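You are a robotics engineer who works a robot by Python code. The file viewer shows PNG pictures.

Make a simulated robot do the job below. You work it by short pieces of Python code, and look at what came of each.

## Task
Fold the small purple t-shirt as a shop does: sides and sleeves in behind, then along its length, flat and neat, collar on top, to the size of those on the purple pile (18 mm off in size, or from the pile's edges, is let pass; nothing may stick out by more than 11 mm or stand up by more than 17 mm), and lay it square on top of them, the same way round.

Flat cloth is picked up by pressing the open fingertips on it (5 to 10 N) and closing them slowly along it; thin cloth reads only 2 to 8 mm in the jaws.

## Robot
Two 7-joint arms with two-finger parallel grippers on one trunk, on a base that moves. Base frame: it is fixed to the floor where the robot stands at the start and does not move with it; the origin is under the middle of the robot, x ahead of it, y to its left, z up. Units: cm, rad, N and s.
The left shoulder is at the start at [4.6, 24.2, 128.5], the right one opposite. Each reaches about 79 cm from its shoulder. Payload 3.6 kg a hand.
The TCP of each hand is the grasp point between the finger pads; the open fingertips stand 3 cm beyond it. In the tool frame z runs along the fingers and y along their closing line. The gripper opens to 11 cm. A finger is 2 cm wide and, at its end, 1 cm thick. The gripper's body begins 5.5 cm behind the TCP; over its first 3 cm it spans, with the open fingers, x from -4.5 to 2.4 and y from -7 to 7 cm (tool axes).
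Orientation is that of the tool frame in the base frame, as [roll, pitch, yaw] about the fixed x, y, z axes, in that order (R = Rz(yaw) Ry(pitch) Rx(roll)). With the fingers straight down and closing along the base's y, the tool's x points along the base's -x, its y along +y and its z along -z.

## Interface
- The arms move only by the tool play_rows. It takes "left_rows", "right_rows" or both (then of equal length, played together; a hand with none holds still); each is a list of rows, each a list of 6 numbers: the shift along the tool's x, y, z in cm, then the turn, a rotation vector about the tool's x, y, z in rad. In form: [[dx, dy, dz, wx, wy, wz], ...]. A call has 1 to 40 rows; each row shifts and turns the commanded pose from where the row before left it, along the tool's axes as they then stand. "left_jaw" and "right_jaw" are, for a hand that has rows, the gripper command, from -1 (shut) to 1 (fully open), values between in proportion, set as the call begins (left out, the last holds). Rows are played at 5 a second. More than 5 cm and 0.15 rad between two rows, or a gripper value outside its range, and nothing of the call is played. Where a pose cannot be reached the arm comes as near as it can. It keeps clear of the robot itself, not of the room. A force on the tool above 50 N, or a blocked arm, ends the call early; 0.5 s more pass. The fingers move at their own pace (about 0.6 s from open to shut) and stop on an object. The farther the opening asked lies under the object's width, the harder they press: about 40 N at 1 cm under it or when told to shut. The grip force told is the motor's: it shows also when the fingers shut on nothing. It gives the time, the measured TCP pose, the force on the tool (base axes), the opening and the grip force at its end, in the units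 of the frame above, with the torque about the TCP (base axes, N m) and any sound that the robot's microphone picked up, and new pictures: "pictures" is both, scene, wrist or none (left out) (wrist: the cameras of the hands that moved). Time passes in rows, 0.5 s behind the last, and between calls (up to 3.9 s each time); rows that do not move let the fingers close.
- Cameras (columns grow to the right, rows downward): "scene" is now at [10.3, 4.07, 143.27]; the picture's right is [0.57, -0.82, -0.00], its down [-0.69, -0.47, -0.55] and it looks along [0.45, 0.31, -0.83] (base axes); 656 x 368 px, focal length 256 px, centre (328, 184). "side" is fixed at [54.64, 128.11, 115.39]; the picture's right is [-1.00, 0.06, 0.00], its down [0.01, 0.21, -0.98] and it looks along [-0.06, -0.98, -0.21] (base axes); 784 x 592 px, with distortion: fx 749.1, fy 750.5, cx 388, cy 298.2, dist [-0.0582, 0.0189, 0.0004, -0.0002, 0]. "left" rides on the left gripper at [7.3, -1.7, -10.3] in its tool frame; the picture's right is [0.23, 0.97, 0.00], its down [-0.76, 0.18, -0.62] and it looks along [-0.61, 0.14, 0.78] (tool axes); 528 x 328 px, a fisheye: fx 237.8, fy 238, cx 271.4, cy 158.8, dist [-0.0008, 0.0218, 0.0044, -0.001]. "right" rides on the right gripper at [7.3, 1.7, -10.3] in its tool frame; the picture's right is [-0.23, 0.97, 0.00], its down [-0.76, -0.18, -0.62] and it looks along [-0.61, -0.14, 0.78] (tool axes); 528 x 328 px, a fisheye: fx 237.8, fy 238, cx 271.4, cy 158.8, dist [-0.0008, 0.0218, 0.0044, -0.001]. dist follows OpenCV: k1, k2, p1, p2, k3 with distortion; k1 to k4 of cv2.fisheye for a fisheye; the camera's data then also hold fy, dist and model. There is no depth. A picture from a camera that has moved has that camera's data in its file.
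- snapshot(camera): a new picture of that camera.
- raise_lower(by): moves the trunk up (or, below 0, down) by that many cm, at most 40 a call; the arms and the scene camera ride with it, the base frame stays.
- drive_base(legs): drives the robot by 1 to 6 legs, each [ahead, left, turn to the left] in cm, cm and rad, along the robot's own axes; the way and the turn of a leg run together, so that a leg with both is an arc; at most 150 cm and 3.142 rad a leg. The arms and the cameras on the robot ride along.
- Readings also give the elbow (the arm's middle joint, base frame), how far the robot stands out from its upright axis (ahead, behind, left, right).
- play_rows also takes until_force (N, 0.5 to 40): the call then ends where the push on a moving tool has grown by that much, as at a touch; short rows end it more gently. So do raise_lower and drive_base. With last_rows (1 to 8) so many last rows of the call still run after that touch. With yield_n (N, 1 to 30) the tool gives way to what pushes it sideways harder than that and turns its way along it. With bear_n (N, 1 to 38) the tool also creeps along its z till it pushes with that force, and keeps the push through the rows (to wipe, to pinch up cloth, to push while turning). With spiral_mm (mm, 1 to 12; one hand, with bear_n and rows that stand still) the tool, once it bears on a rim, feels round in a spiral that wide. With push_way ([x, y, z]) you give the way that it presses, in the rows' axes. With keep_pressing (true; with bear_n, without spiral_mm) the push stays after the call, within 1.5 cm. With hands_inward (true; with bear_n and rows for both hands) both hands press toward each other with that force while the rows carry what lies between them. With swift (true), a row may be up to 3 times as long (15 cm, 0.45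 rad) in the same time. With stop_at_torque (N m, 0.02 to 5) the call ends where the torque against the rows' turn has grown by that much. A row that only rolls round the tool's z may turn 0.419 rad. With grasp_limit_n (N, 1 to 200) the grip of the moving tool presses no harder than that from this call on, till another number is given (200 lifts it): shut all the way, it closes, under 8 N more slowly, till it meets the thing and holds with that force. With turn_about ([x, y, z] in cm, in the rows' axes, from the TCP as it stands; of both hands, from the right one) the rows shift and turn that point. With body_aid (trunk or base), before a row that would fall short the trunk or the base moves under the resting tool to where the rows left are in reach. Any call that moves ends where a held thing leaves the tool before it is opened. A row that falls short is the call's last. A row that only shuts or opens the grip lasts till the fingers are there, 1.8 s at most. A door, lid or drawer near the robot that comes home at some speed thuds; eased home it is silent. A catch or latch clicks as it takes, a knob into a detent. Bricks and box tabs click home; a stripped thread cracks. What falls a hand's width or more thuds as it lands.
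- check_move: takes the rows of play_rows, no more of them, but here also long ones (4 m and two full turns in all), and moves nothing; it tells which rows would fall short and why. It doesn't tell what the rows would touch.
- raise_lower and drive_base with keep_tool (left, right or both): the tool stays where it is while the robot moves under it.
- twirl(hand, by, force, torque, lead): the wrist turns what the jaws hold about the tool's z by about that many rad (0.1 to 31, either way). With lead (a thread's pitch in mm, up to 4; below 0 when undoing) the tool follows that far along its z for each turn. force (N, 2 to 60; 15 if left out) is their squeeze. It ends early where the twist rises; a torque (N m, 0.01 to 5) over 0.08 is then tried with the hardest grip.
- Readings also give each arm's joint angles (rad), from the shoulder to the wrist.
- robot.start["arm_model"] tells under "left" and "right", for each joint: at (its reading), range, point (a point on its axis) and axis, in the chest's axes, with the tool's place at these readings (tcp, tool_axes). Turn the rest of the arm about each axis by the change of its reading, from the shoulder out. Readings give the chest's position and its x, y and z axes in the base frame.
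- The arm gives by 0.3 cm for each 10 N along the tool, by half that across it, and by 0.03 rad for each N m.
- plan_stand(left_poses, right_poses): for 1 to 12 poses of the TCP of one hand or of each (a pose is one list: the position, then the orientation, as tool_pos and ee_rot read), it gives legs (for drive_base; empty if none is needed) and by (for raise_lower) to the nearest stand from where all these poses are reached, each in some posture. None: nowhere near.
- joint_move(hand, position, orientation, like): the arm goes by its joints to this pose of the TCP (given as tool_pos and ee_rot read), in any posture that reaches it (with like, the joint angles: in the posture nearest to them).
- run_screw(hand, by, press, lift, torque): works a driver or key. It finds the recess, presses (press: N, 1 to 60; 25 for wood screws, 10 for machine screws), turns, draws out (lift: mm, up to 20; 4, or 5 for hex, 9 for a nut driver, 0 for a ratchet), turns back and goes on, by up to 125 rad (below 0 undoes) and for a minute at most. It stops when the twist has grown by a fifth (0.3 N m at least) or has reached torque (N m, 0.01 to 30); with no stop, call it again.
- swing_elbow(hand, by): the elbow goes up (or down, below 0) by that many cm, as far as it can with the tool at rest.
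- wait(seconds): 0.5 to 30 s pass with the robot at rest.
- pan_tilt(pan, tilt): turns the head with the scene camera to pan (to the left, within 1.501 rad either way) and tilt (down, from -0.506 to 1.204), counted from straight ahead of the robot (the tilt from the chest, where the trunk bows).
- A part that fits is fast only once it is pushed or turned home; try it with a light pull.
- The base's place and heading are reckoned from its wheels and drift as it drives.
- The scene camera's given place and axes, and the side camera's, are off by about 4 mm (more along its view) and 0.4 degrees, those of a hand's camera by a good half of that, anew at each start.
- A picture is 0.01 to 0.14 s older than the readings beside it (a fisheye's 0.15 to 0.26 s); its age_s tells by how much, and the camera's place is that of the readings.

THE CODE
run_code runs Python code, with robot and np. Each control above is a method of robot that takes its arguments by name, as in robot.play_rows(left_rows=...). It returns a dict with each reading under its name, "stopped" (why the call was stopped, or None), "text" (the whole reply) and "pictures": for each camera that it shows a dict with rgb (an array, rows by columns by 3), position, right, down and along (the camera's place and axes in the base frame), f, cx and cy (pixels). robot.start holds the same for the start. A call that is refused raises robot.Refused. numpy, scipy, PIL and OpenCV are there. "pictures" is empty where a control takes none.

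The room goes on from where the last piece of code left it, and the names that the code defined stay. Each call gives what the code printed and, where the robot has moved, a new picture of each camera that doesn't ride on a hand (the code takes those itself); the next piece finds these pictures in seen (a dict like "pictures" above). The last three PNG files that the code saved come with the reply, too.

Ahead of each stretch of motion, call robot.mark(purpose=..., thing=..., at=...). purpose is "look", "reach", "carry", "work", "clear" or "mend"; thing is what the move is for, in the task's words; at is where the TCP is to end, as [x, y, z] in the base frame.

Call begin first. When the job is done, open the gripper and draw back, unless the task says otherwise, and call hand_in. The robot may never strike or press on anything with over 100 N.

Request:
begin()

```text
The code runs in /workdir/runs/start0.
time_s: 0.0
left_tool_pos: [30.32, 32.34, 105.13]
left_ee_rot: [3.14, 0.006, -3.14]
left_force: [0.0, 0.0, 0.0]
left_ft_torque: [0.0, 0.0, 0.0]
left_finger_gap: 10.99
left_grasp_force: 0.0
left_joint angles: [0.684, 1.356, -0.737, 2.402, 2.016, -1.984, 1.616]
left_elbow: [11.3, 54.19, 122.71]
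right_tool_pos: [28.0, 2.25, 104.03]
right_ee_rot: [-3.14, -0.002, -3.138]
right_force: [0.0, 0.0, 0.0]
right_ft_torque: [0.0, 0.0, 0.0]
right_finger_gap: 10.99
right_grasp_force: 0.0
right_joint angles: [1.559, 0.133, -1.703, 2.066, -2.271, 1.792, -1.758]
right_elbow: [35.77, -25.49, 125.51]
trunk travel left (down, up): [-40.0, 36.3]
robot x, y, heading: [0.05, -0.2, -0.001]
stands out: [42.0, 28.0, 61.0, 32.0]
chest position: [2.67, 0.02, 129.12]
chest axes: [[0.9973, 0.0, -0.0735], [0.0, 1.0, -0.0002], [0.0735, 0.0002, 0.9973]]
head pan, tilt: [0.606, 0.986]
at 0 s; pictures: scene, side
```

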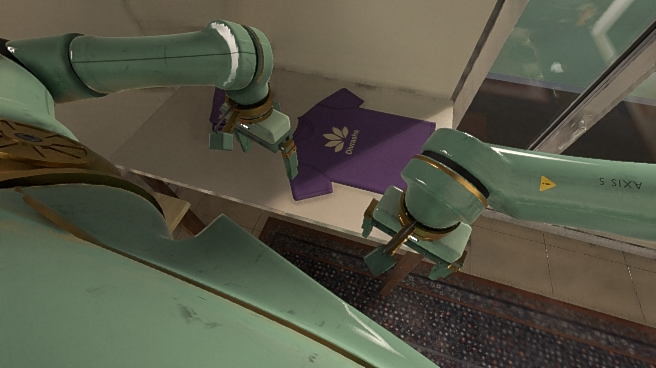

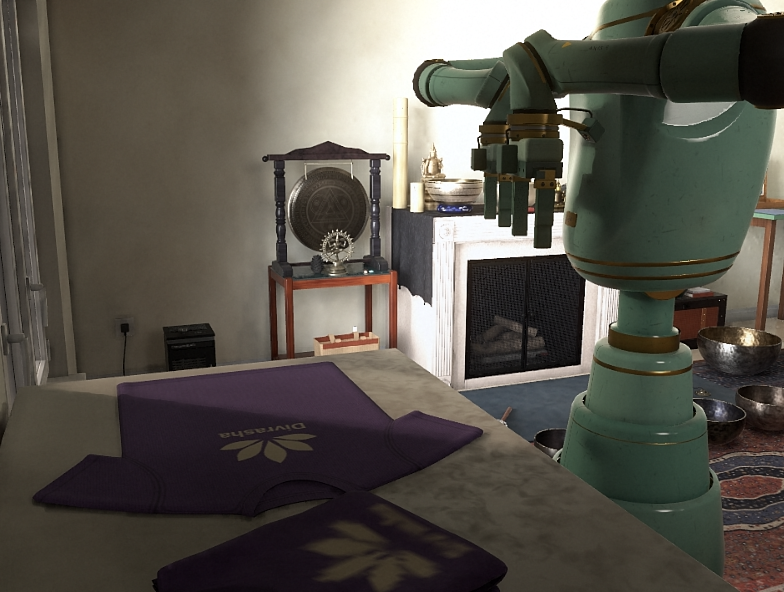

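```python
from PIL import Image
import cv2, json
print(robot.start.keys())
for k,v in robot.start['pictures'].items():
    print(k,{a:b for a,b in v.items() if a!='rgb'})
print(robot.start['arm_model'])
def save(p,name,scale=2,crop=None):
    im=Image.fromarray(np.asarray(p['rgb']).astype(np.uint8))
    if crop: im=im.crop(crop)
    im=im.resize((int(im.width*scale),int(im.height*scale)),Image.LANCZOS); im.save(name)
S0=robot.start['pictures']
L=robot.snapshot(camera='left'); R_=robot.snapshot(camera='right')
print(L.keys())
L0=L['pictures']['left'];R0=R_['pictures']['right']
print({a:b for a,b in L0.items() if a!='rgb'})
save(S0['scene'],'scene.png',3,(100,20,500,300));save(L0,'l.png');save(R0,'r.png')
```

```text
dict_keys(['stopped', 'text', 'time_s', 'left_tool_pos', 'left_ee_rot', 'left_force', 'left_ft_torque', 'left_finger_gap', 'left_grasp_force', 'left_joint angles', 'left_elbow', 'right_tool_pos', 'right_ee_rot', 'right_force', 'right_ft_torque', 'right_finger_gap', 'right_grasp_force', 'right_joint angles', 'right_elbow', 'trunk travel left (down, up)', 'robot x, y, heading', 'stands out', 'chest position', 'chest axes', 'head pan, tilt', 'pictures', 'arm_model'])
scene {'position': array([ 10.3 ,   4.07, 143.27]), 'right': array([ 5.691e-01, -8.222e-01, -1.000e-04]), 'down': array([-0.6862, -0.4749, -0.551 ]), 'along': array([ 0.453 ,  0.3136, -0.8345]), 'f': 255.8, 'cx': 328.0, 'cy': 184.0, 'age_s': 0.05}
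right {'position': array([ 20.77,   3.95, 114.36]), 'right': array([ 0.2244,  0.9746, -0.0017]), 'down': array([ 0.7627, -0.1745,  0.6227]), 'along': array([ 0.6066, -0.1411, -0.7824]), 'f': 237.8, 'cx': 271.4, 'cy': 158.8, 'fy': 238.0, 'dist': array([-0.0008,  0.0218,  0.0044, -0.001 ]), 'model': 'fisheye', 'age_s': 0.216}
left {'position': array([ 22.94,  30.59, 115.34]), 'right': array([-2.296e-01,  9.733e-01,  6.000e-04]), 'down': array([0.7575, 0.1782, 0.628 ]), 'along': array([ 0.6111,  0.1447, -0.7782]), 'f': 237.8, 'cx': 271.4, 'cy': 158.8, 'fy': 238.0, 'dist': array([-0.0008,  0.0218,  0.0044, -0.001 ]), 'model': 'fisheye', 'age_s': 0.154}
side {'position': array([ 54.64, 128.11, 115.39]), 'right': array([-0.998 ,  0.0629,  0.    ]), 'down': array([ 0.0133,  0.2108, -0.9774]), 'along': array([-0.0615, -0.9755, -0.2112]), 'f': 749.1, 'cx': 388.0, 'cy': 298.2, 'fy': 750.5, 'dist': array([-0.0582,  0.0189,  0.0004, -0.0002,  0.    ]), 'model': 'radial', 'age_s': 0.124}
{'left': {'at': [0.68452, 1.3563, -0.73653, 2.40157, 2.0162, -1.98461, 1.61548], 'range': [[-1.15192, 2.96706], [-0.40143, 2.56563], [-2.56563, 2.56563], [0.03491, 2.51327], [-2.86234, 2.86234], [-2.86234, 2.86234], [-3.00197, 3.00197]], 'point': [[1.99, 17.34, -0.47], [1.99, 24.15, -0.47], [3.25, 33.29, -2.01], [9.07, 54.22, -5.73], [16.7, 48.29, -5.26], [27.81, 32.27, -3.41], [28.24, 32.28, -8.89]], 'axis': [[0.0, -1.0, -0.0002], [0.7745, -0.0001, 0.6325], [-0.1347, -0.9771, 0.1647], [-0.0625, -0.1575, -0.9855], [-0.5674, 0.8179, -0.0948], [-0.9021, 0.0355, 0.4301], [-0.0793, -0.0022, 0.9969]], 'slides': [False, False, False, False, False, False, False], 'tcp': [29.31, 32.31, -22.35], 'tool_axes': [[-0.9969, -0.0023, -0.0793], [-0.0025, 1.0, 0.002], [0.0793, 0.0022, -0.9969]]}, 'right': {'at': [1.55928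, 0.13352, -1.70362, 2.06734, -2.27155, 1.79315, -1.75807], 'range': [[-1.15192, 2.96706], [-0.40143, 2.56563], [-2.56563, 2.56563], [0.03491, 2.51327], [-2.86234, 2.86234], [-2.86234, 2.86234], [-3.00197, 3.00197]], 'point': [[1.99, -17.39, -0.48], [1.99, -24.19, -0.48], [11.26, -25.44, -0.58], [33.29, -25.48, -1.22], [32.72, -15.91, -2.46], [25.72, 2.24, -4.66], [26.12, 2.24, -10.15]], 'axis': [[0.0, -1.0, -0.0002], [-0.0111, 0.0002, -0.9999], [0.991, -0.133, -0.0111], [0.0287, 0.1311, 0.991], [-0.3574, 0.9272, -0.1123], [-0.8127, 0.1582, -0.5608], [0.0725, -0.0013, -0.9974]], 'slides': [False, False, False, False, False, False, False], 'tcp': [27.09, 2.22, -23.61], 'tool_axes': [[-0.9974, -0.0027, -0.0725], [-0.0026, 1.0, -0.0015], [0.0725, -0.0013, -0.9974]]}}
dict_keys(['stopped', 'text', 'taken', 'pictures'])
{'position': array([ 22.94,  30.59, 115.34]), 'right': array([-2.296e-01,  9.733e-01,  6.000e-04]), 'down': array([0.7575, 0.1782, 0.628 ]), 'along': array([ 0.6111,  0.1447, -0.7782]), 'f': 237.8, 'cx': 271.4, 'cy': 158.8, 'fy': 238.0, 'dist': array([-0.0008,  0.0218,  0.0044, -0.001 ]), 'model': 'fisheye', 'age_s': 0.154}
at 0 s; pictures: scene.png, l.png, r.png
```

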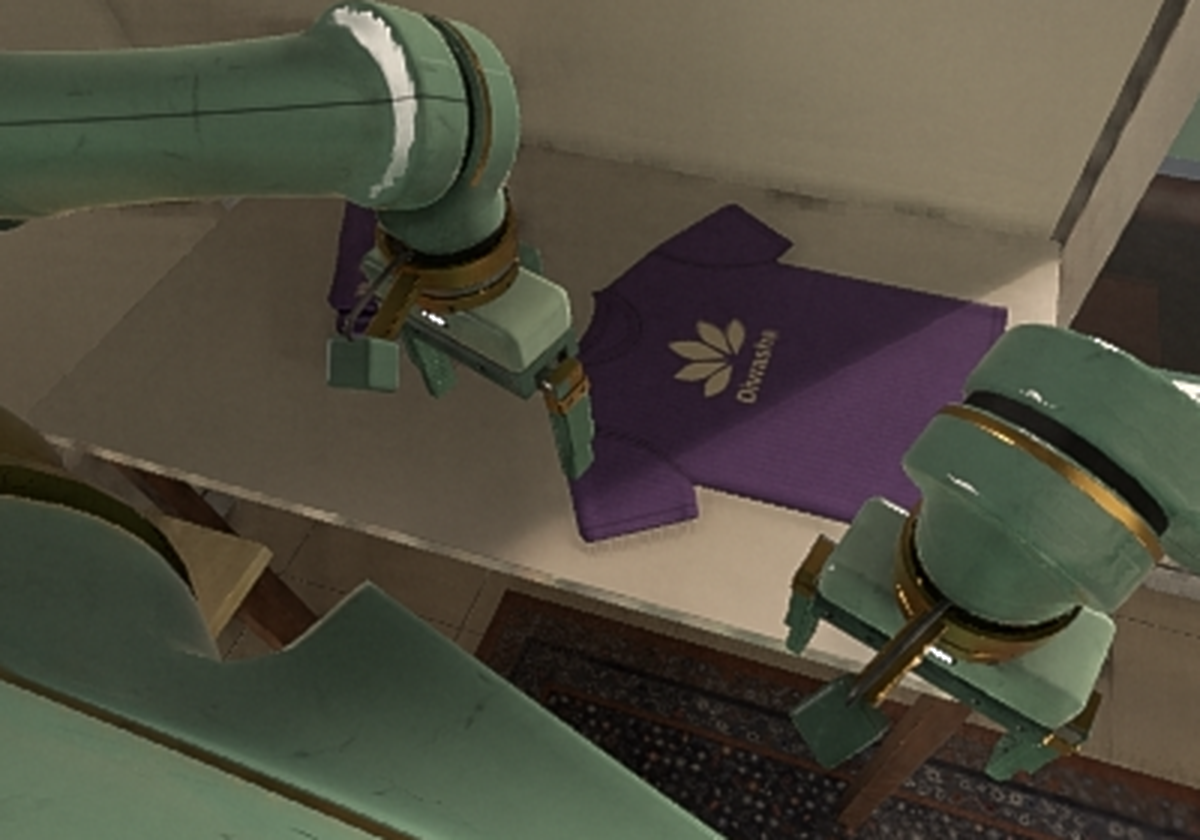

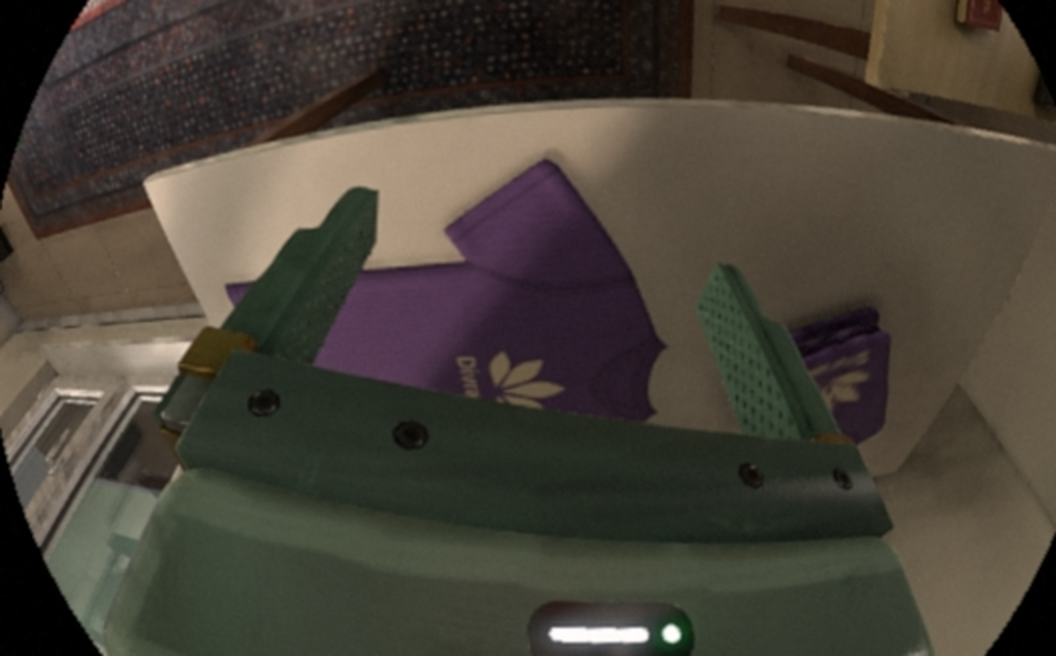

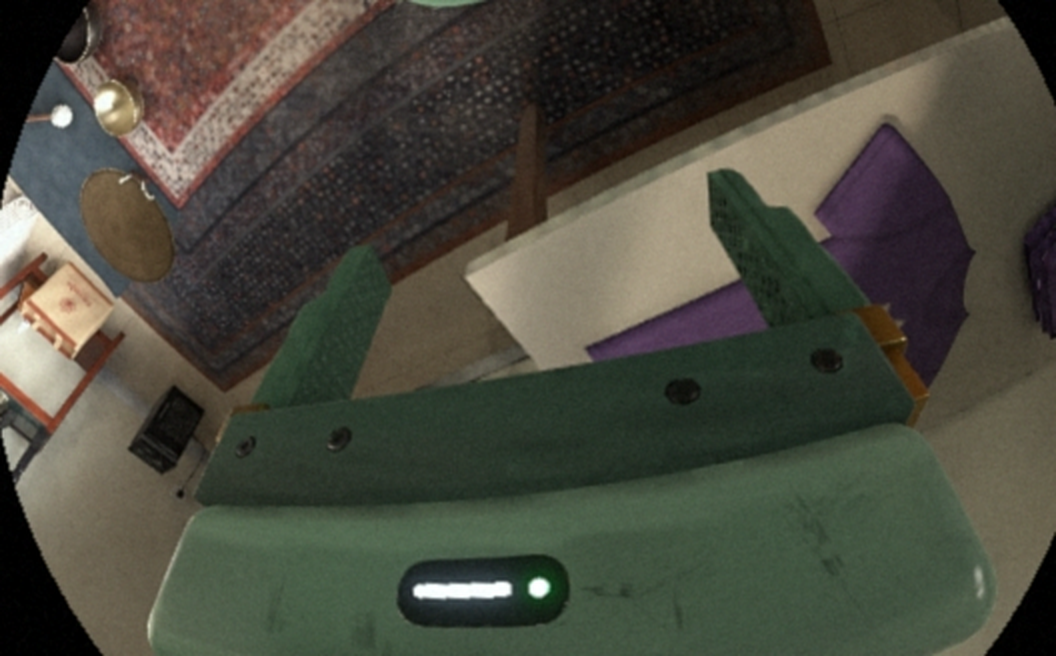

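```python
def ray(p,u,v):
    K=np.array([[p['f'],0,p['cx']],[0,p.get('fy',p['f']),p['cy']],[0,0,1.]])
    pts=np.array([[[u,v]]],float)
    m=p.get('model')
    if m=='fisheye':
        x=(u-p['cx'])/p['f'];y=(v-p['cy'])/p['fy'];rd=np.hypot(x,y);th=rd;k=p['dist']
        for _ in range(20):
            th=rd/(1+k[0]*th**2+k[1]*th**4+k[2]*th**6+k[3]*th**8)
        d=np.array([x/max(rd,1e-9)*np.sin(th),y/max(rd,1e-9)*np.sin(th),np.cos(th)])
    elif m=='radial':
        x,y=cv2.undistortPoints(pts,K,np.array(p['dist']))[0,0]; d=np.array([x,y,1])
    else: d=np.array([(u-p['cx'])/p['f'],(v-p['cy'])/p['f'],1])
    d=d[0]*np.array(p['right'])+d[1]*np.array(p['down'])+d[2]*np.array(p['along'])
    return np.array(p['position']),d/np.linalg.norm(d)
def onz(p,u,v,z):
    o,d=ray(p,u,v); return o+d*(z-o[2])/d[2]
def proj(p,P):
    P=np.asarray(P,float); D=P-np.array(p['position'])
    x=D@np.array(p['right']);y=D@np.array(p['down']);z=D@np.array(p['along'])
    m=p.get('model')
    if m=='fisheye':
        r=np.hypot(x,y);th=np.arctan2(r,z);k=p['dist']
        rd=th*(1+k[0]*th**2+k[1]*th**4+k[2]*th**6+k[3]*th**8);a=x/np.maximum(r,1e-9)*rd;b=y/np.maximum(r,1e-9)*rd
    else:
        a=x/z;b=y/z
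        if m=='radial':
            k=p['dist'];r2=a*a+b*b;s=1+k[0]*r2+k[1]*r2**2+k[4]*r2**3
            a,b=a*s+2*k[2]*a*b+k[3]*(r2+2*a*a),b*s+k[2]*(r2+2*b*b)+2*k[3]*a*b
    return np.stack([p['cx']+p['f']*a,p['cy']+p.get('fy',p['f'])*b],-1)
def tri(obs):
    A=np.zeros((3,3));b=np.zeros(3);rs=[]
    for p,u,v in obs:
        o,d=ray(p,u,v);M=np.eye(3)-np.outer(d,d);A+=M;b+=M@o;rs.append((o,M))
    X=np.linalg.solve(A,b); return X.round(2),[round(float(np.linalg.norm(M@(X-o))),2) for o,M in rs]
sc=S0['scene'];sd=S0['side']
c=lambda u,v:(100+(u+.5)/3-.5,20+(v+.5)/3-.5)
print('near sleeve top',tri([(sc,*c(584,542)),(sd,483,431),(L0,550/2,158/2),(R0,888/2,123/2)]))
print('near sleeve low',tri([(sc,*c(697,516)),(sd,416,410),(L0,445/2,231/2),(R0,815/2,215/2)]))
print('far sleeve top',tri([(sc,*c(736,204)),(sd,32,499)]))
print('far sleeve low',tri([(sc,*c(793,244)),(sd,89,455)]))
print('far hem',tri([(sc,*c(1007,308)),(sd,117,384)]))
print('near hem',tri([(L0,226/2,285/2),(sd,333,361),(R0,586/2,348/2)]))
print('table corner',tri([(L0,144/2,181/2),(sd,397,348),(R0,466/2,272/2)]))
save(sd,'side.png',2,(0,320,784,592))
```

```text
near sleeve top (array([35.79, 34.14, 76.35]), [0.22, 0.17, 0.61, 0.9])
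near sleeve low (array([44.45, 26.31, 76.73]), [0.33, 0.29, 0.77, 0.93])
far sleeve top (array([89.51, 50.49, 76.61]), [0.29, 0.29])
far sleeve low (array([86.56, 39.65, 76.89]), [0.16, 0.16])
far hem (array([91.01, 11.92, 76.93]), [0.2, 0.2])
near hem (array([56.35,  0.89, 76.42]), [0.71, 0.22, 0.81])
table corner (array([44.34, -8.95, 75.88]), [0.83, 0.14, 0.81])
at 0 s; pictures: side.png
```

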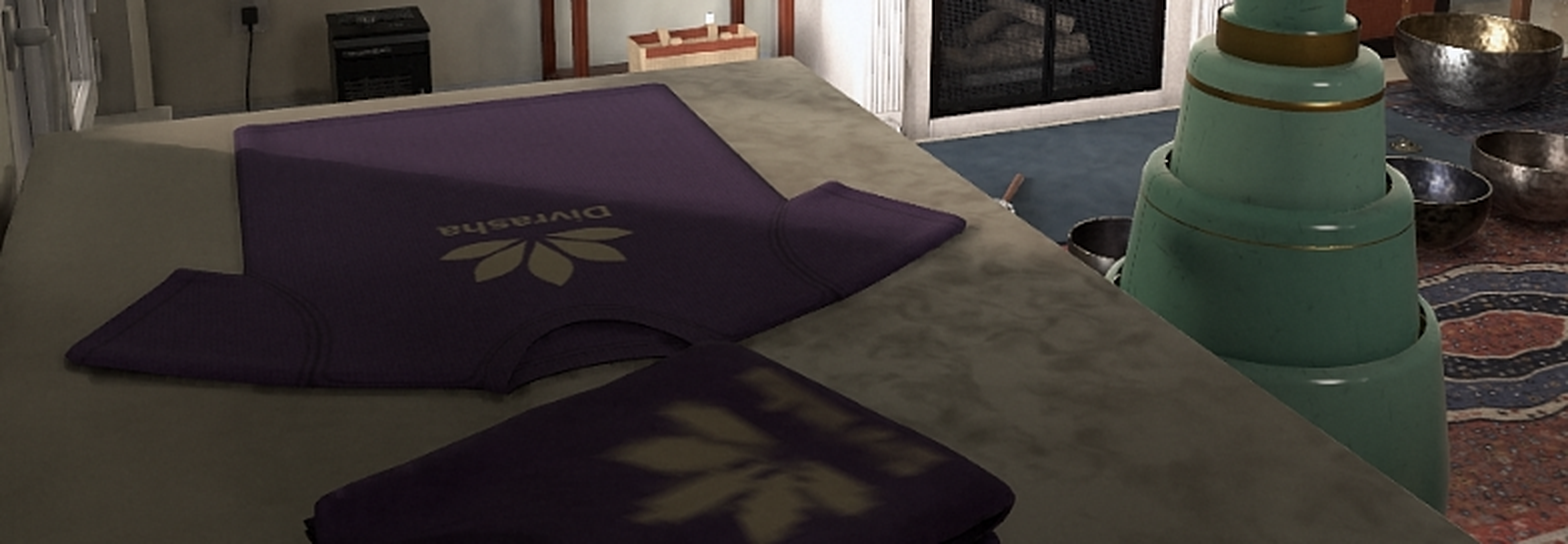

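```python
from PIL import ImageDraw
def ortho(p,z,name=None,xr=(15,110),yr=(-20,115),s=8,gain=1.6,grid=10,marks=()):
    # picture: up = +x, left = +y
    xs=np.arange(xr[1],xr[0],-1/s);ys=np.arange(yr[1],yr[0],-1/s)
    X,Y=np.meshgrid(xs,ys,indexing='ij');P=np.stack([X,Y,np.full_like(X,z)],-1)
    uv=proj(p,P).astype(np.float32)
    front=((P-np.array(p['position']))@np.array(p['along']))>0
    im=cv2.remap(np.asarray(p['rgb']).astype(np.uint8),uv[...,0],uv[...,1],cv2.INTER_CUBIC)
    im[~front]=0
    im=(255*np.clip((im/255.)**0.75*gain*0.8,0,1)).astype(np.uint8)
    I=Image.fromarray(im);d=ImageDraw.Draw(I,'RGBA')
    if grid:
      for x in range(int(np.ceil(xr[0]/grid)*grid),int(xr[1])+1,grid):
        v=(xr[1]-x)*s;d.line([(0,v),(I.width,v)],fill=(255,255,255,60));d.text((2,v-11),str(x),fill=(255,255,0))
      for y in range(int(np.ceil(yr[0]/grid)*grid),int(yr[1])+1,grid):
        u=(yr[1]-y)*s;d.line([(u,0),(u,I.height)],fill=(255,255,255,60));d.text((u+2,2),str(y),fill=(255,255,0))
    for m in marks:
        m=np.atleast_2d(m);q=[((yr[1]-a[1])*s,(xr[1]-a[0])*s) for a in m]
        if len(q)>1:d.line(q,fill=(0,255,0,200))
        else: d.ellipse([q[0][0]-3,q[0][1]-3,q[0][0]+3,q[0][1]+3],outline=(255,0,0))
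    if name:I.save(name)
    return I
ortho(sc,76.5,'o1.png');ortho(sd,76.5,'o2.png',gain=2);ortho(L0,76.5,'o3.png')
```

```text
at 0 s; pictures: o1.png, o2.png, o3.png
```

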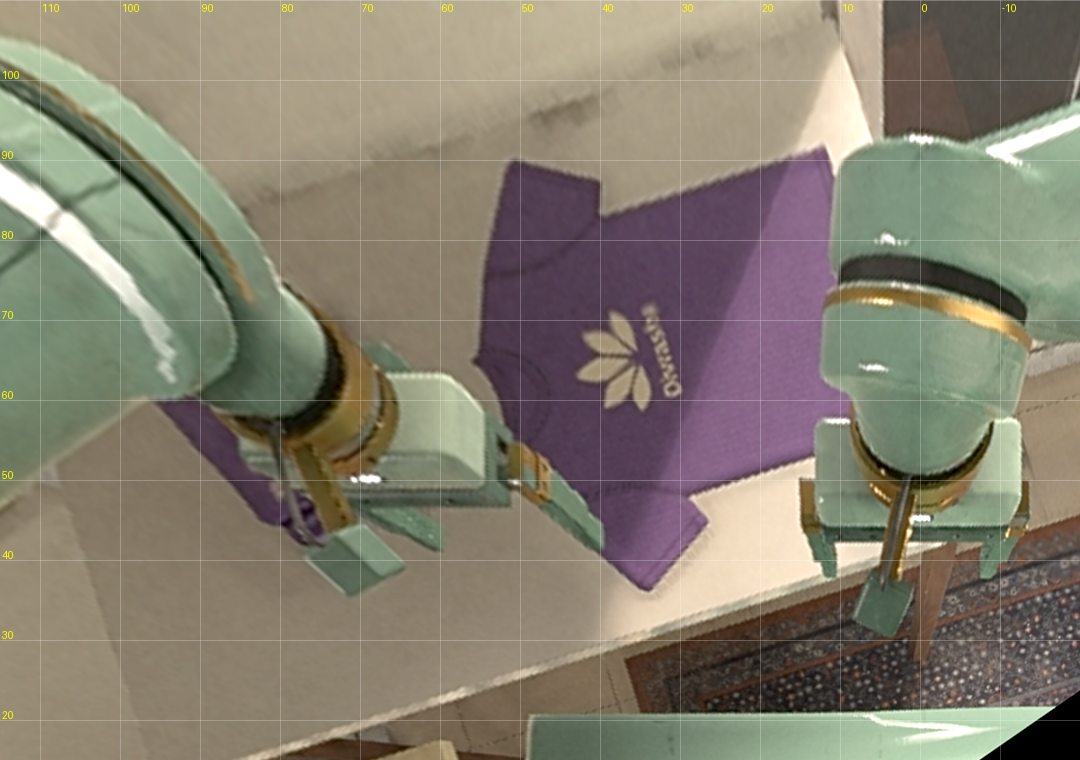

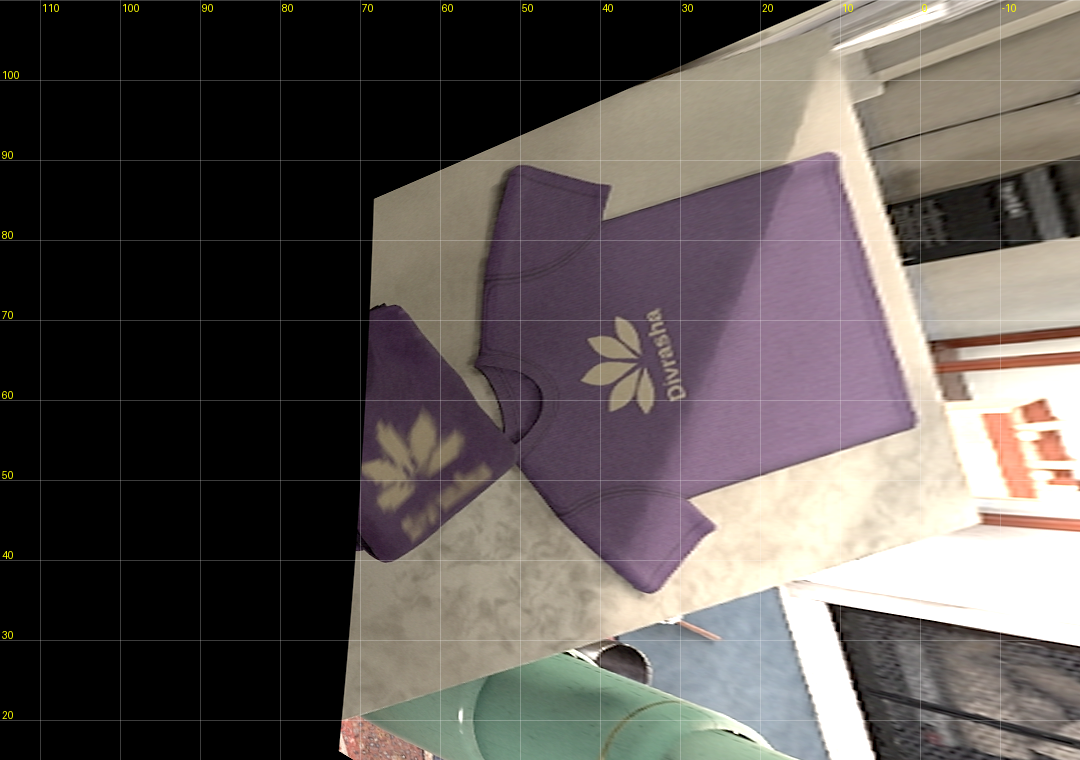

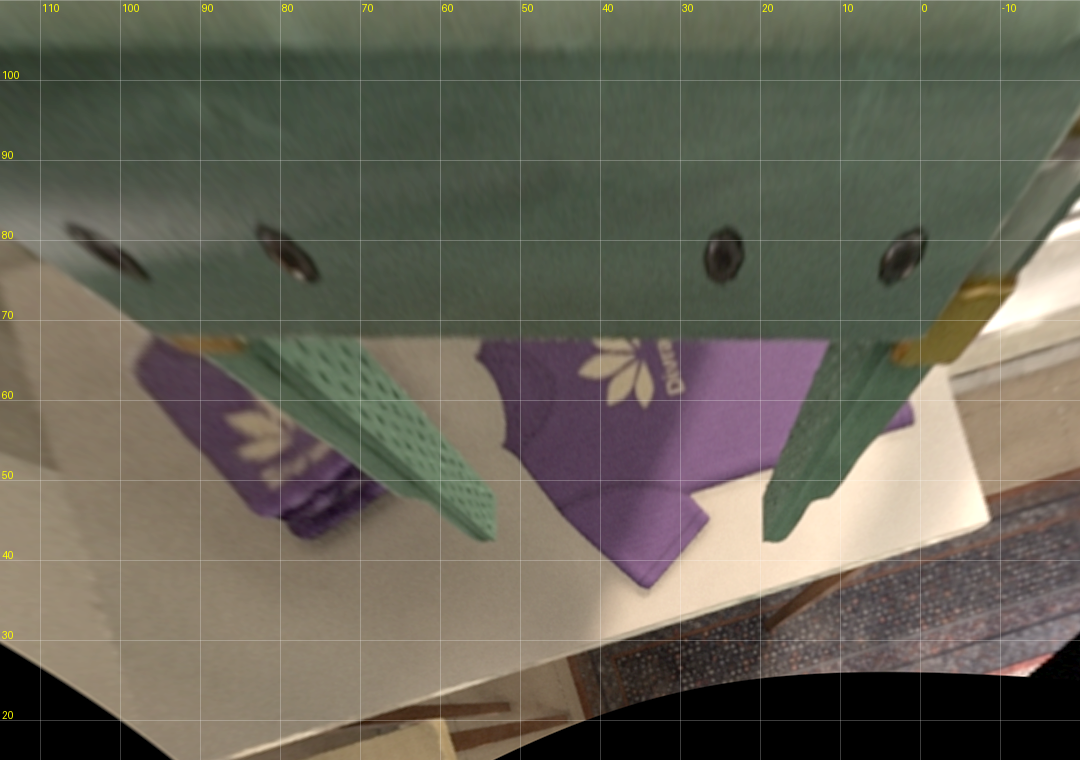

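```python
def avg(cam,n=6):
    ps=[robot.snapshot(camera=cam)['pictures'][cam] for _ in range(n)]
    p=dict(ps[-1]);p['rgb']=np.mean([np.asarray(q['rgb'],float) for q in ps],0);return p
def zoom(p,crop,name,scale=6,g=0.6,gain=1.3):
    a=np.asarray(p['rgb'],float)[crop[1]:crop[3],crop[0]:crop[2]]/255
    a=(255*np.clip(a**g*gain,0,1)).astype(np.uint8)
    I=Image.fromarray(a);I=I.resize((I.width*scale,I.height*scale),Image.BICUBIC)
    d=ImageDraw.Draw(I,'RGBA');st=10 if scale>=5 else 20 if scale>=3 else 50
    for u in range(-(-crop[0]//st)*st,crop[2],st):
        x=(u-crop[0]+.5)*scale;d.line([(x,0),(x,8)],fill=(255,255,0));d.text((x+2,8),str(u),fill=(255,255,0))
    for v in range(-(-crop[1]//st)*st,crop[3],st):
        y=(v-crop[1]+.5)*scale;d.line([(0,y),(8,y)],fill=(255,255,0));d.text((10,y-5),str(v),fill=(255,255,0))
    I.save(name)
La=avg('left');Sa=avg('side');Ra=avg('right')
zoom(La,(370,130,470,240),'z1.png',8);zoom(Sa,(130,460,530,592),'z2.png',4,gain=1.8);zoom(Ra,(470,80,528,190),'z3.png',8)
```

```text
at 0 s; pictures: z1.png, z2.png, z3.png
```

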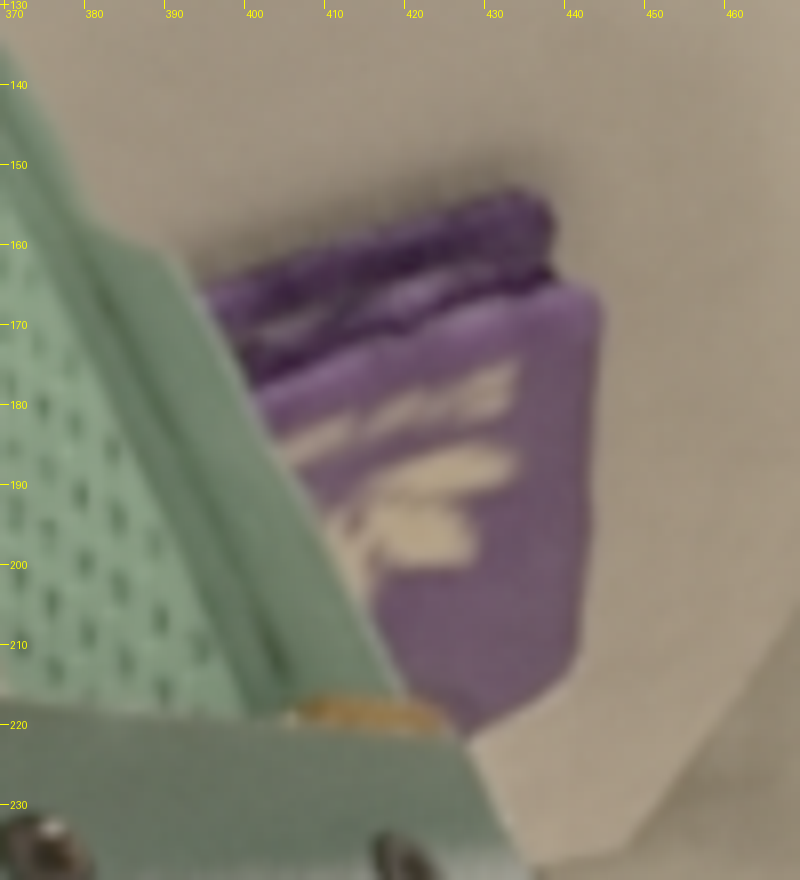

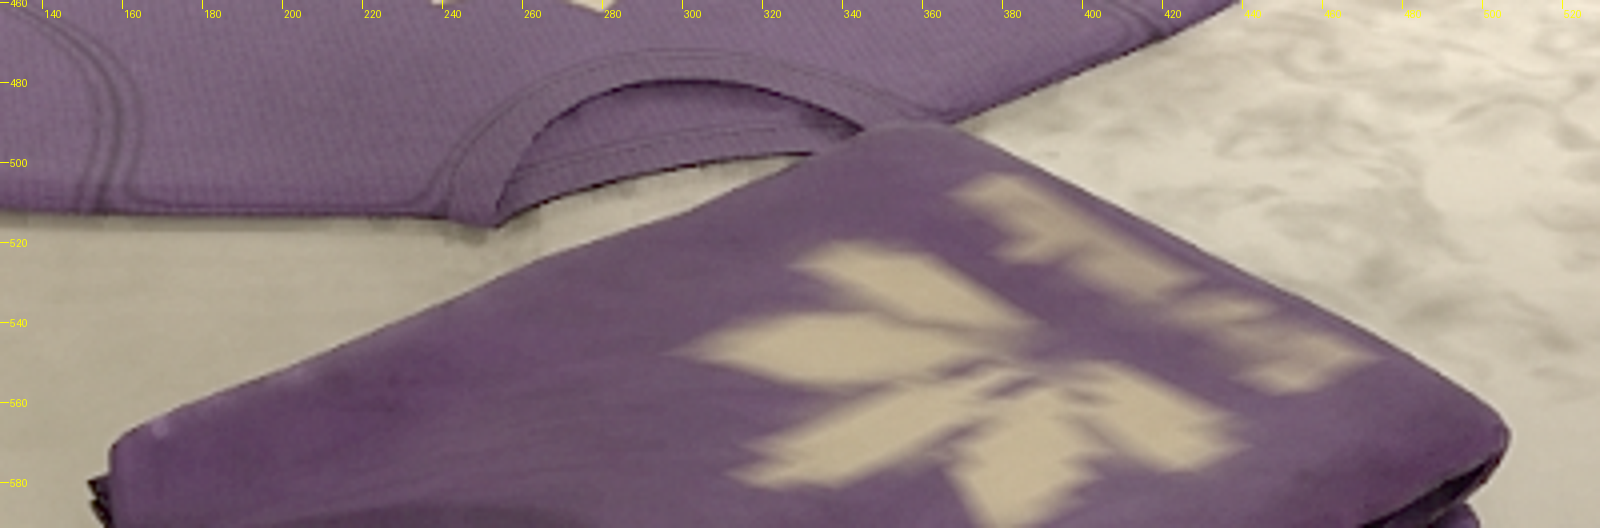

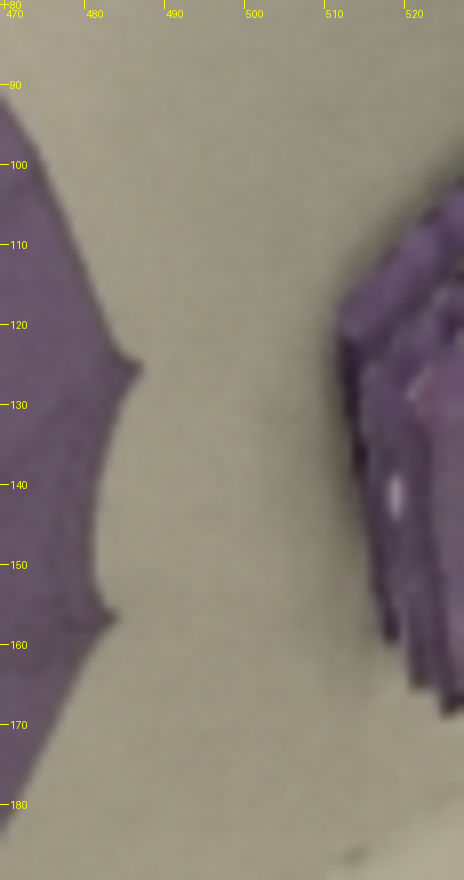

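```python
print('BL',tri([(Sa,506,568),(La,444,167)]))
print('D',tri([(Sa,462,552),(La,432,178)]))
print('leaf1',tri([(Sa,438,572),(La,434,188)]))
print('BR',tri([(Sa,357,490),(Ra,521,128)]))
print('TR',tri([(Sa,157,572),(Ra,525,168)]))
for z in (80.5,81.5,82.5):
    print(z,[onz(Sa,*q,z)[:2].round(1) for q in [(508,568),(357,488),(156,572)]],[onz(La,*q,z)[:2].round(1) for q in [(445,166),(442,214)]])
I1=ortho(Sa,82,xr=(35,85),yr=(50,100),s=12,gain=2,grid=5);I2=ortho(La,82,xr=(35,85),yr=(50,100),s=12,grid=5)
W=Image.new('RGB',(1200,600));W.paste(I1,(0,0));W.paste(I2,(600,0));W.save('o1.png')
print(robot.start['text'])
```

```text
BL (array([42.19, 75.42, 81.98]), [0.31, 0.31])
D (array([45.47, 73.56, 82.47]), [0.34, 0.34])
leaf1 (array([47.92, 76.47, 82.65]), [0.45, 0.45])
BR (array([52.45, 59.89, 80.71]), [1.08, 1.08])
TR (array([69.28, 73.11, 80.38]), [0.93, 0.93])
80.5 [array([41.2, 73.3]), array([53.4, 57.9]), array([70.3, 72.2])] [array([43. , 77.4]), array([59.3, 92.1])]
81.5 [array([41.6, 74.8]), array([53.4, 59.9]), array([69.8, 73.8])] [array([42.5, 76.1]), array([58.3, 90.3])]
82.5 [array([42. , 76.4]), array([53.4, 61.9]), array([69.4, 75.4])] [array([41.9, 74.8]), array([57.2, 88.6])]
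time_s: 0.0
left_tool_pos: [30.32, 32.34, 105.13]
left_ee_rot: [3.14, 0.006, -3.14]
left_force: [0.0, 0.0, 0.0]
left_ft_torque: [0.0, 0.0, 0.0]
left_finger_gap: 10.99
left_grasp_force: 0.0
left_joint angles: [0.684, 1.356, -0.737, 2.402, 2.016, -1.984, 1.616]
left_elbow: [11.3, 54.19, 122.71]
right_tool_pos: [28.0, 2.25, 104.03]
right_ee_rot: [-3.14, -0.002, -3.138]
right_force: [0.0, 0.0, 0.0]
right_ft_torque: [0.0, 0.0, 0.0]
right_finger_gap: 10.99
right_grasp_force: 0.0
right_joint angles: [1.559, 0.133, -1.703, 2.066, -2.271, 1.792, -1.758]
right_elbow: [35.77, -25.49, 125.51]
trunk travel left (down, up): [-40.0, 36.3]
robot x, y, heading: [0.05, -0.2, -0.001]
stands out: [42.0, 28.0, 61.0, 32.0]
chest position: [2.67, 0.02, 129.12]
chest axes: [[0.9973, 0.0, -0.0735], [0.0, 1.0, -0.0002], [0.0735, 0.0002, 0.9973]]
head pan, tilt: [0.606, 0.986]
at 0 s; pictures: o1.png
```

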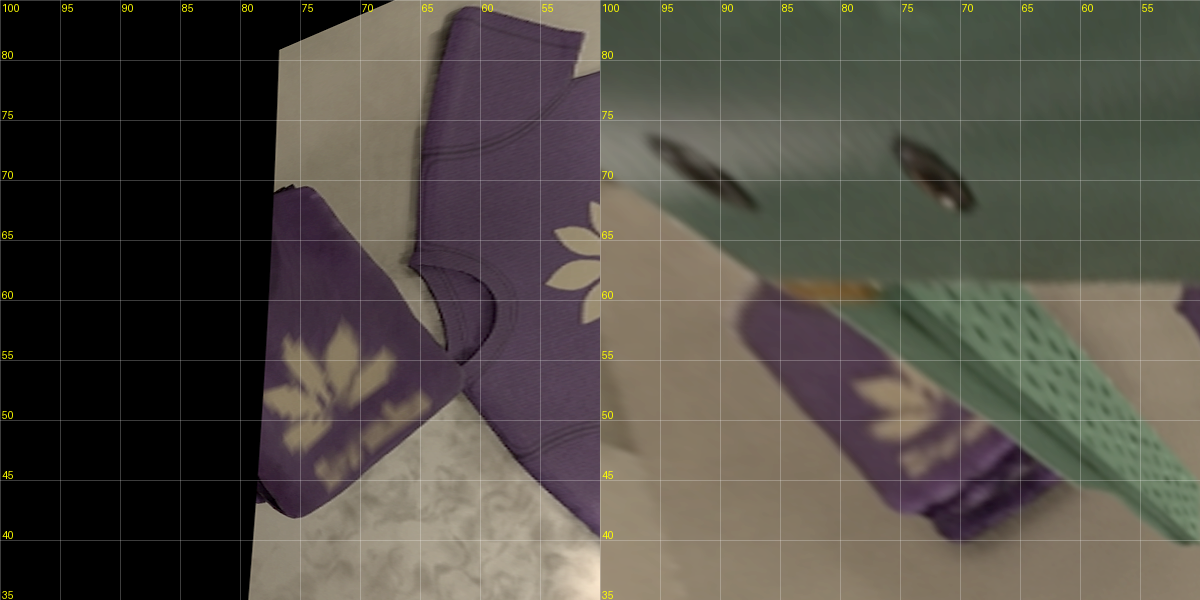

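```python
Sc=avg('scene')
zoom(Sc,(100,150,480,320),'z1.png',3)
ortho(Sc,0,'o1.png',xr=(-20,90),yr=(-50,120),s=6,gain=2)
ortho(Ra,0,'o2.png',xr=(-40,90),yr=(-50,120),s=6,gain=2)
e=[onz(La,u/2,v/2,76) for u,v in [(146,180),(400,118),(600,101),(800,107),(1000,136)]]
print(np.round(e,1))
for q in [(565,250),(575,270),(600,288),(595,355),(692,355),(570,420),(708,420),(563,490),(720,490)]:
    o,d=ray(Sa,*q);t=-o[1]/d[1];print(q,(o+t*d).round(1))
```

```text
[[45.  -8.5 76. ]
 [35.4 21.1 76. ]
 [30.5 37.2 76. ]
 [25.2 54.7 76. ]
 [17.1 81.3 76. ]]
(565, 250) [15.3  0.  95.9]
(575, 270) [13.3  0.  92.3]
(600, 288) [ 8.6  0.  89. ]
(595, 355) [ 8.7  0.  76.6]
(692, 355) [-9.8  0.  76.2]
(570, 420) [12.7  0.  64.1]
(708, 420) [-14.2   0.   63.3]
(563, 490) [13.3  0.  50. ]
(720, 490) [-18.1   0.   48.7]
at 0 s; pictures: z1.png, o1.png, o2.png
```

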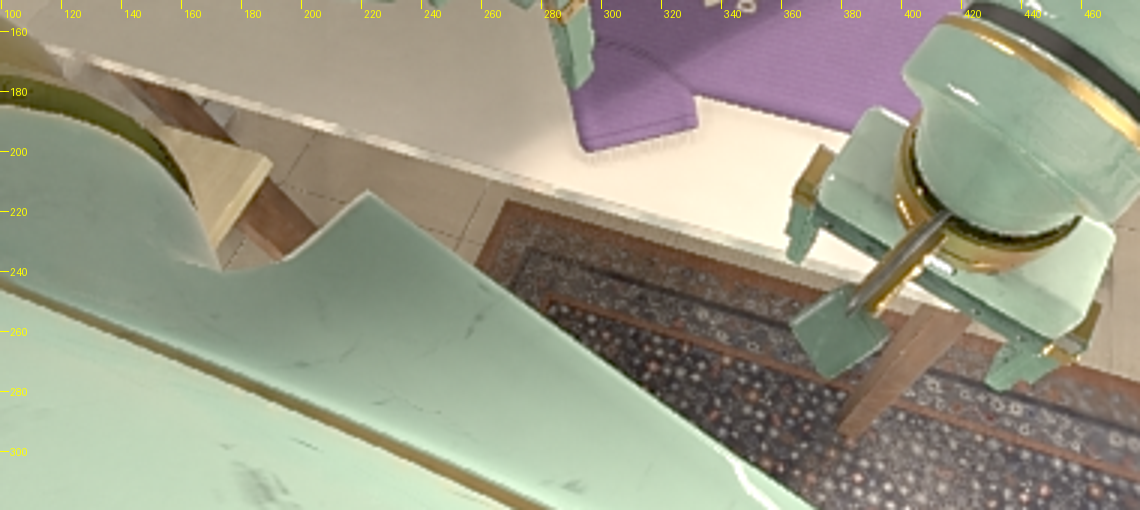

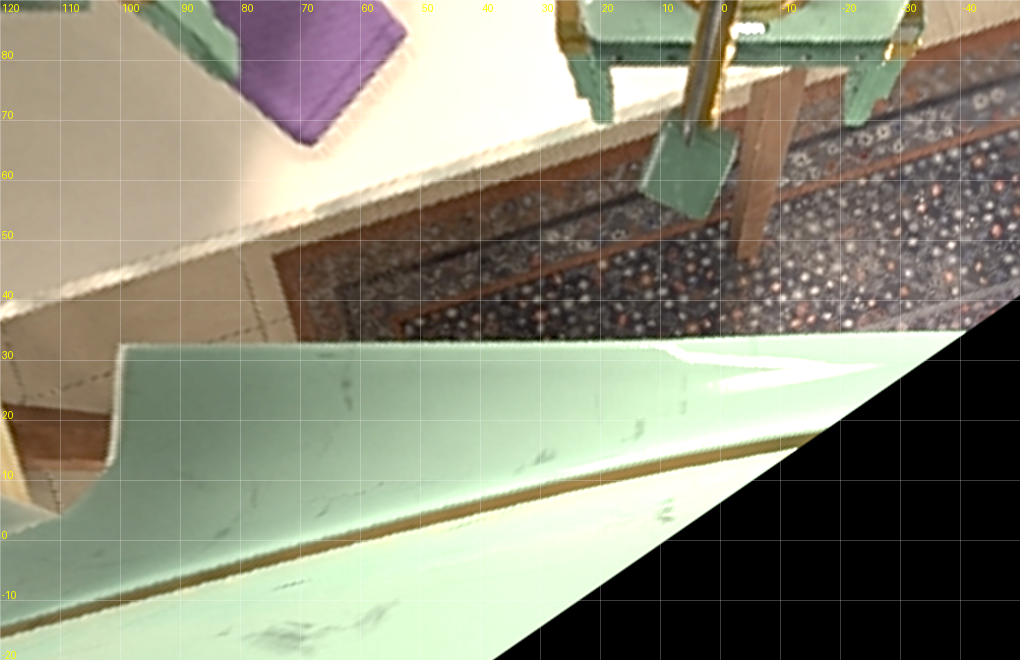

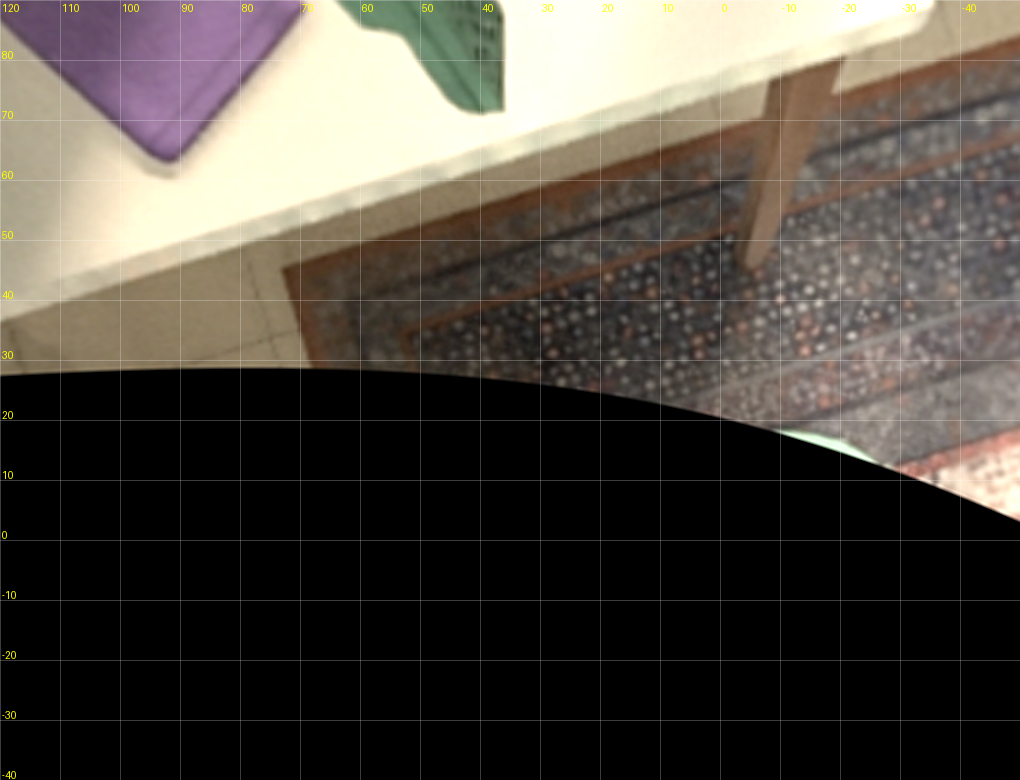

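```python
from scipy.spatial.transform import Rotation as Rot, Slerp
print('side table corner',tri([(Sc,190.5,203),(La,434,42)]))
AM=robot.start['arm_model']
def fk(h,q):
    m=AM[h];R=np.eye(3);t=np.zeros(3);pts=[];axs=[]
    for i in range(7):
        a=np.array(m['axis'][i]);p=np.array(m['point'][i]);a=a/np.linalg.norm(a)
        pts.append(R@p+t);axs.append(R@a)
        Ri=Rot.from_rotvec(a*(q[i]-m['at'][i])).as_matrix()
        t=R@(p-Ri@p)+t;R=R@Ri
    return R@np.array(m['tcp'])+t,R@np.array(m['tool_axes']).T,np.array(pts),np.array(axs)
st=dict(robot.start)
def chest(s): return np.array(s['chest position']),np.array(s['chest axes']).T
for h in('left','right'):
    cp,cR=chest(st);p,R,pts,axs=fk(h,st[h+'_joint angles']);print(h,(cp+cR@p).round(2),st[h+'_tool_pos'],(cp+pts@cR.T).round(1))
TH=0.293
ev=np.array([np.cos(TH),np.sin(TH),0]);eu=np.array([-np.sin(TH),np.cos(TH),0]);ez=np.array([0,0,1.])
def W(v,u,z): return v*ev+u*eu+z*ez
def T(P): P=np.asarray(P,float);return np.stack([P@ev,P@eu,P@ez],-1)
def orthoT(p,z,name=None,vr=(35,108),ur=(-25,80),s=10,gain=1.6,grid=5,marks=()):
    q=dict(p)
    for k in('position','right','down','along'):q[k]=T(p[k])
    return ortho(q,z,name,vr,ur,s,gain,grid,marks)
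orthoT(Sa,76.5,'o1.png',ur=(-25,45),s=14,gain=2);orthoT(Sc,76.5,'o2.png',ur=(-25,45),s=14);orthoT(La,76.5,'o3.png',ur=(-25,45),s=14)
def rpy(R): return Rot.from_matrix(R).as_euler('xyz').tolist()
def Rdown(yaw=0,tilt=0,tdir=0):
    # yaw about z (table frame), then fingers tilted toward table direction tdir (0 = away from robot)
    R0=np.array([[-1,0,0],[0,1,0],[0,0,-1.]]).T
    a=TH+tdir
    return Rot.from_rotvec(-tilt*np.array([-np.sin(a),np.cos(a),0])).as_matrix()@Rot.from_euler('z',TH+yaw).as_matrix()@R0
for v in (70,80,90,100):
    r=robot.plan_stand(left_poses=[list(W(v,20,79))+rpy(Rdown())],right_poses=[list(W(v,-14,79))+rpy(Rdown())]);print(v,r['text'])
```

```text
side table corner (array([19.32, 71.93, 60.94]), [0.1, 0.1])
left [ 30.23  32.3  104.65] [30.32, 32.34, 105.13] [[  4.6  17.4 128.5]
 [  4.6  24.2 128.5]
 [  5.8  33.3 126.9]
 [ 11.3  54.2 122.7]
 [ 18.9  48.3 122.6]
 [ 30.1  32.3 123.6]
 [ 30.2  32.3 118.1]]
right [ 27.97   2.28 103.59] [28.0, 2.25, 104.03] [[  4.6 -17.4 128.5]
 [  4.6 -24.2 128.5]
 [ 13.9 -25.4 127.7]
 [ 35.8 -25.4 125.5]
 [ 35.1 -15.9 124.3]
 [ 28.    2.3 122.6]
 [ 28.    2.3 117.1]]
70 legs: [[7.5, 7.5, 0.0], [0.0, 0.0, 0.262]]
by: -30.0
80 legs: [[22.5, 15.0, 0.0], [0.0, 0.0, 0.262]]
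by: -20.0
90 legs: [[82.5, -15.0, 0.0], [0.0, 0.0, 1.047]]
by: -20.0
100 legs: [[82.5, -15.0, 0.0], [0.0, 0.0, 0.524]]
by: -20.0
at 0 s; pictures: scene, side, o1.png, o2.png, o3.png
```

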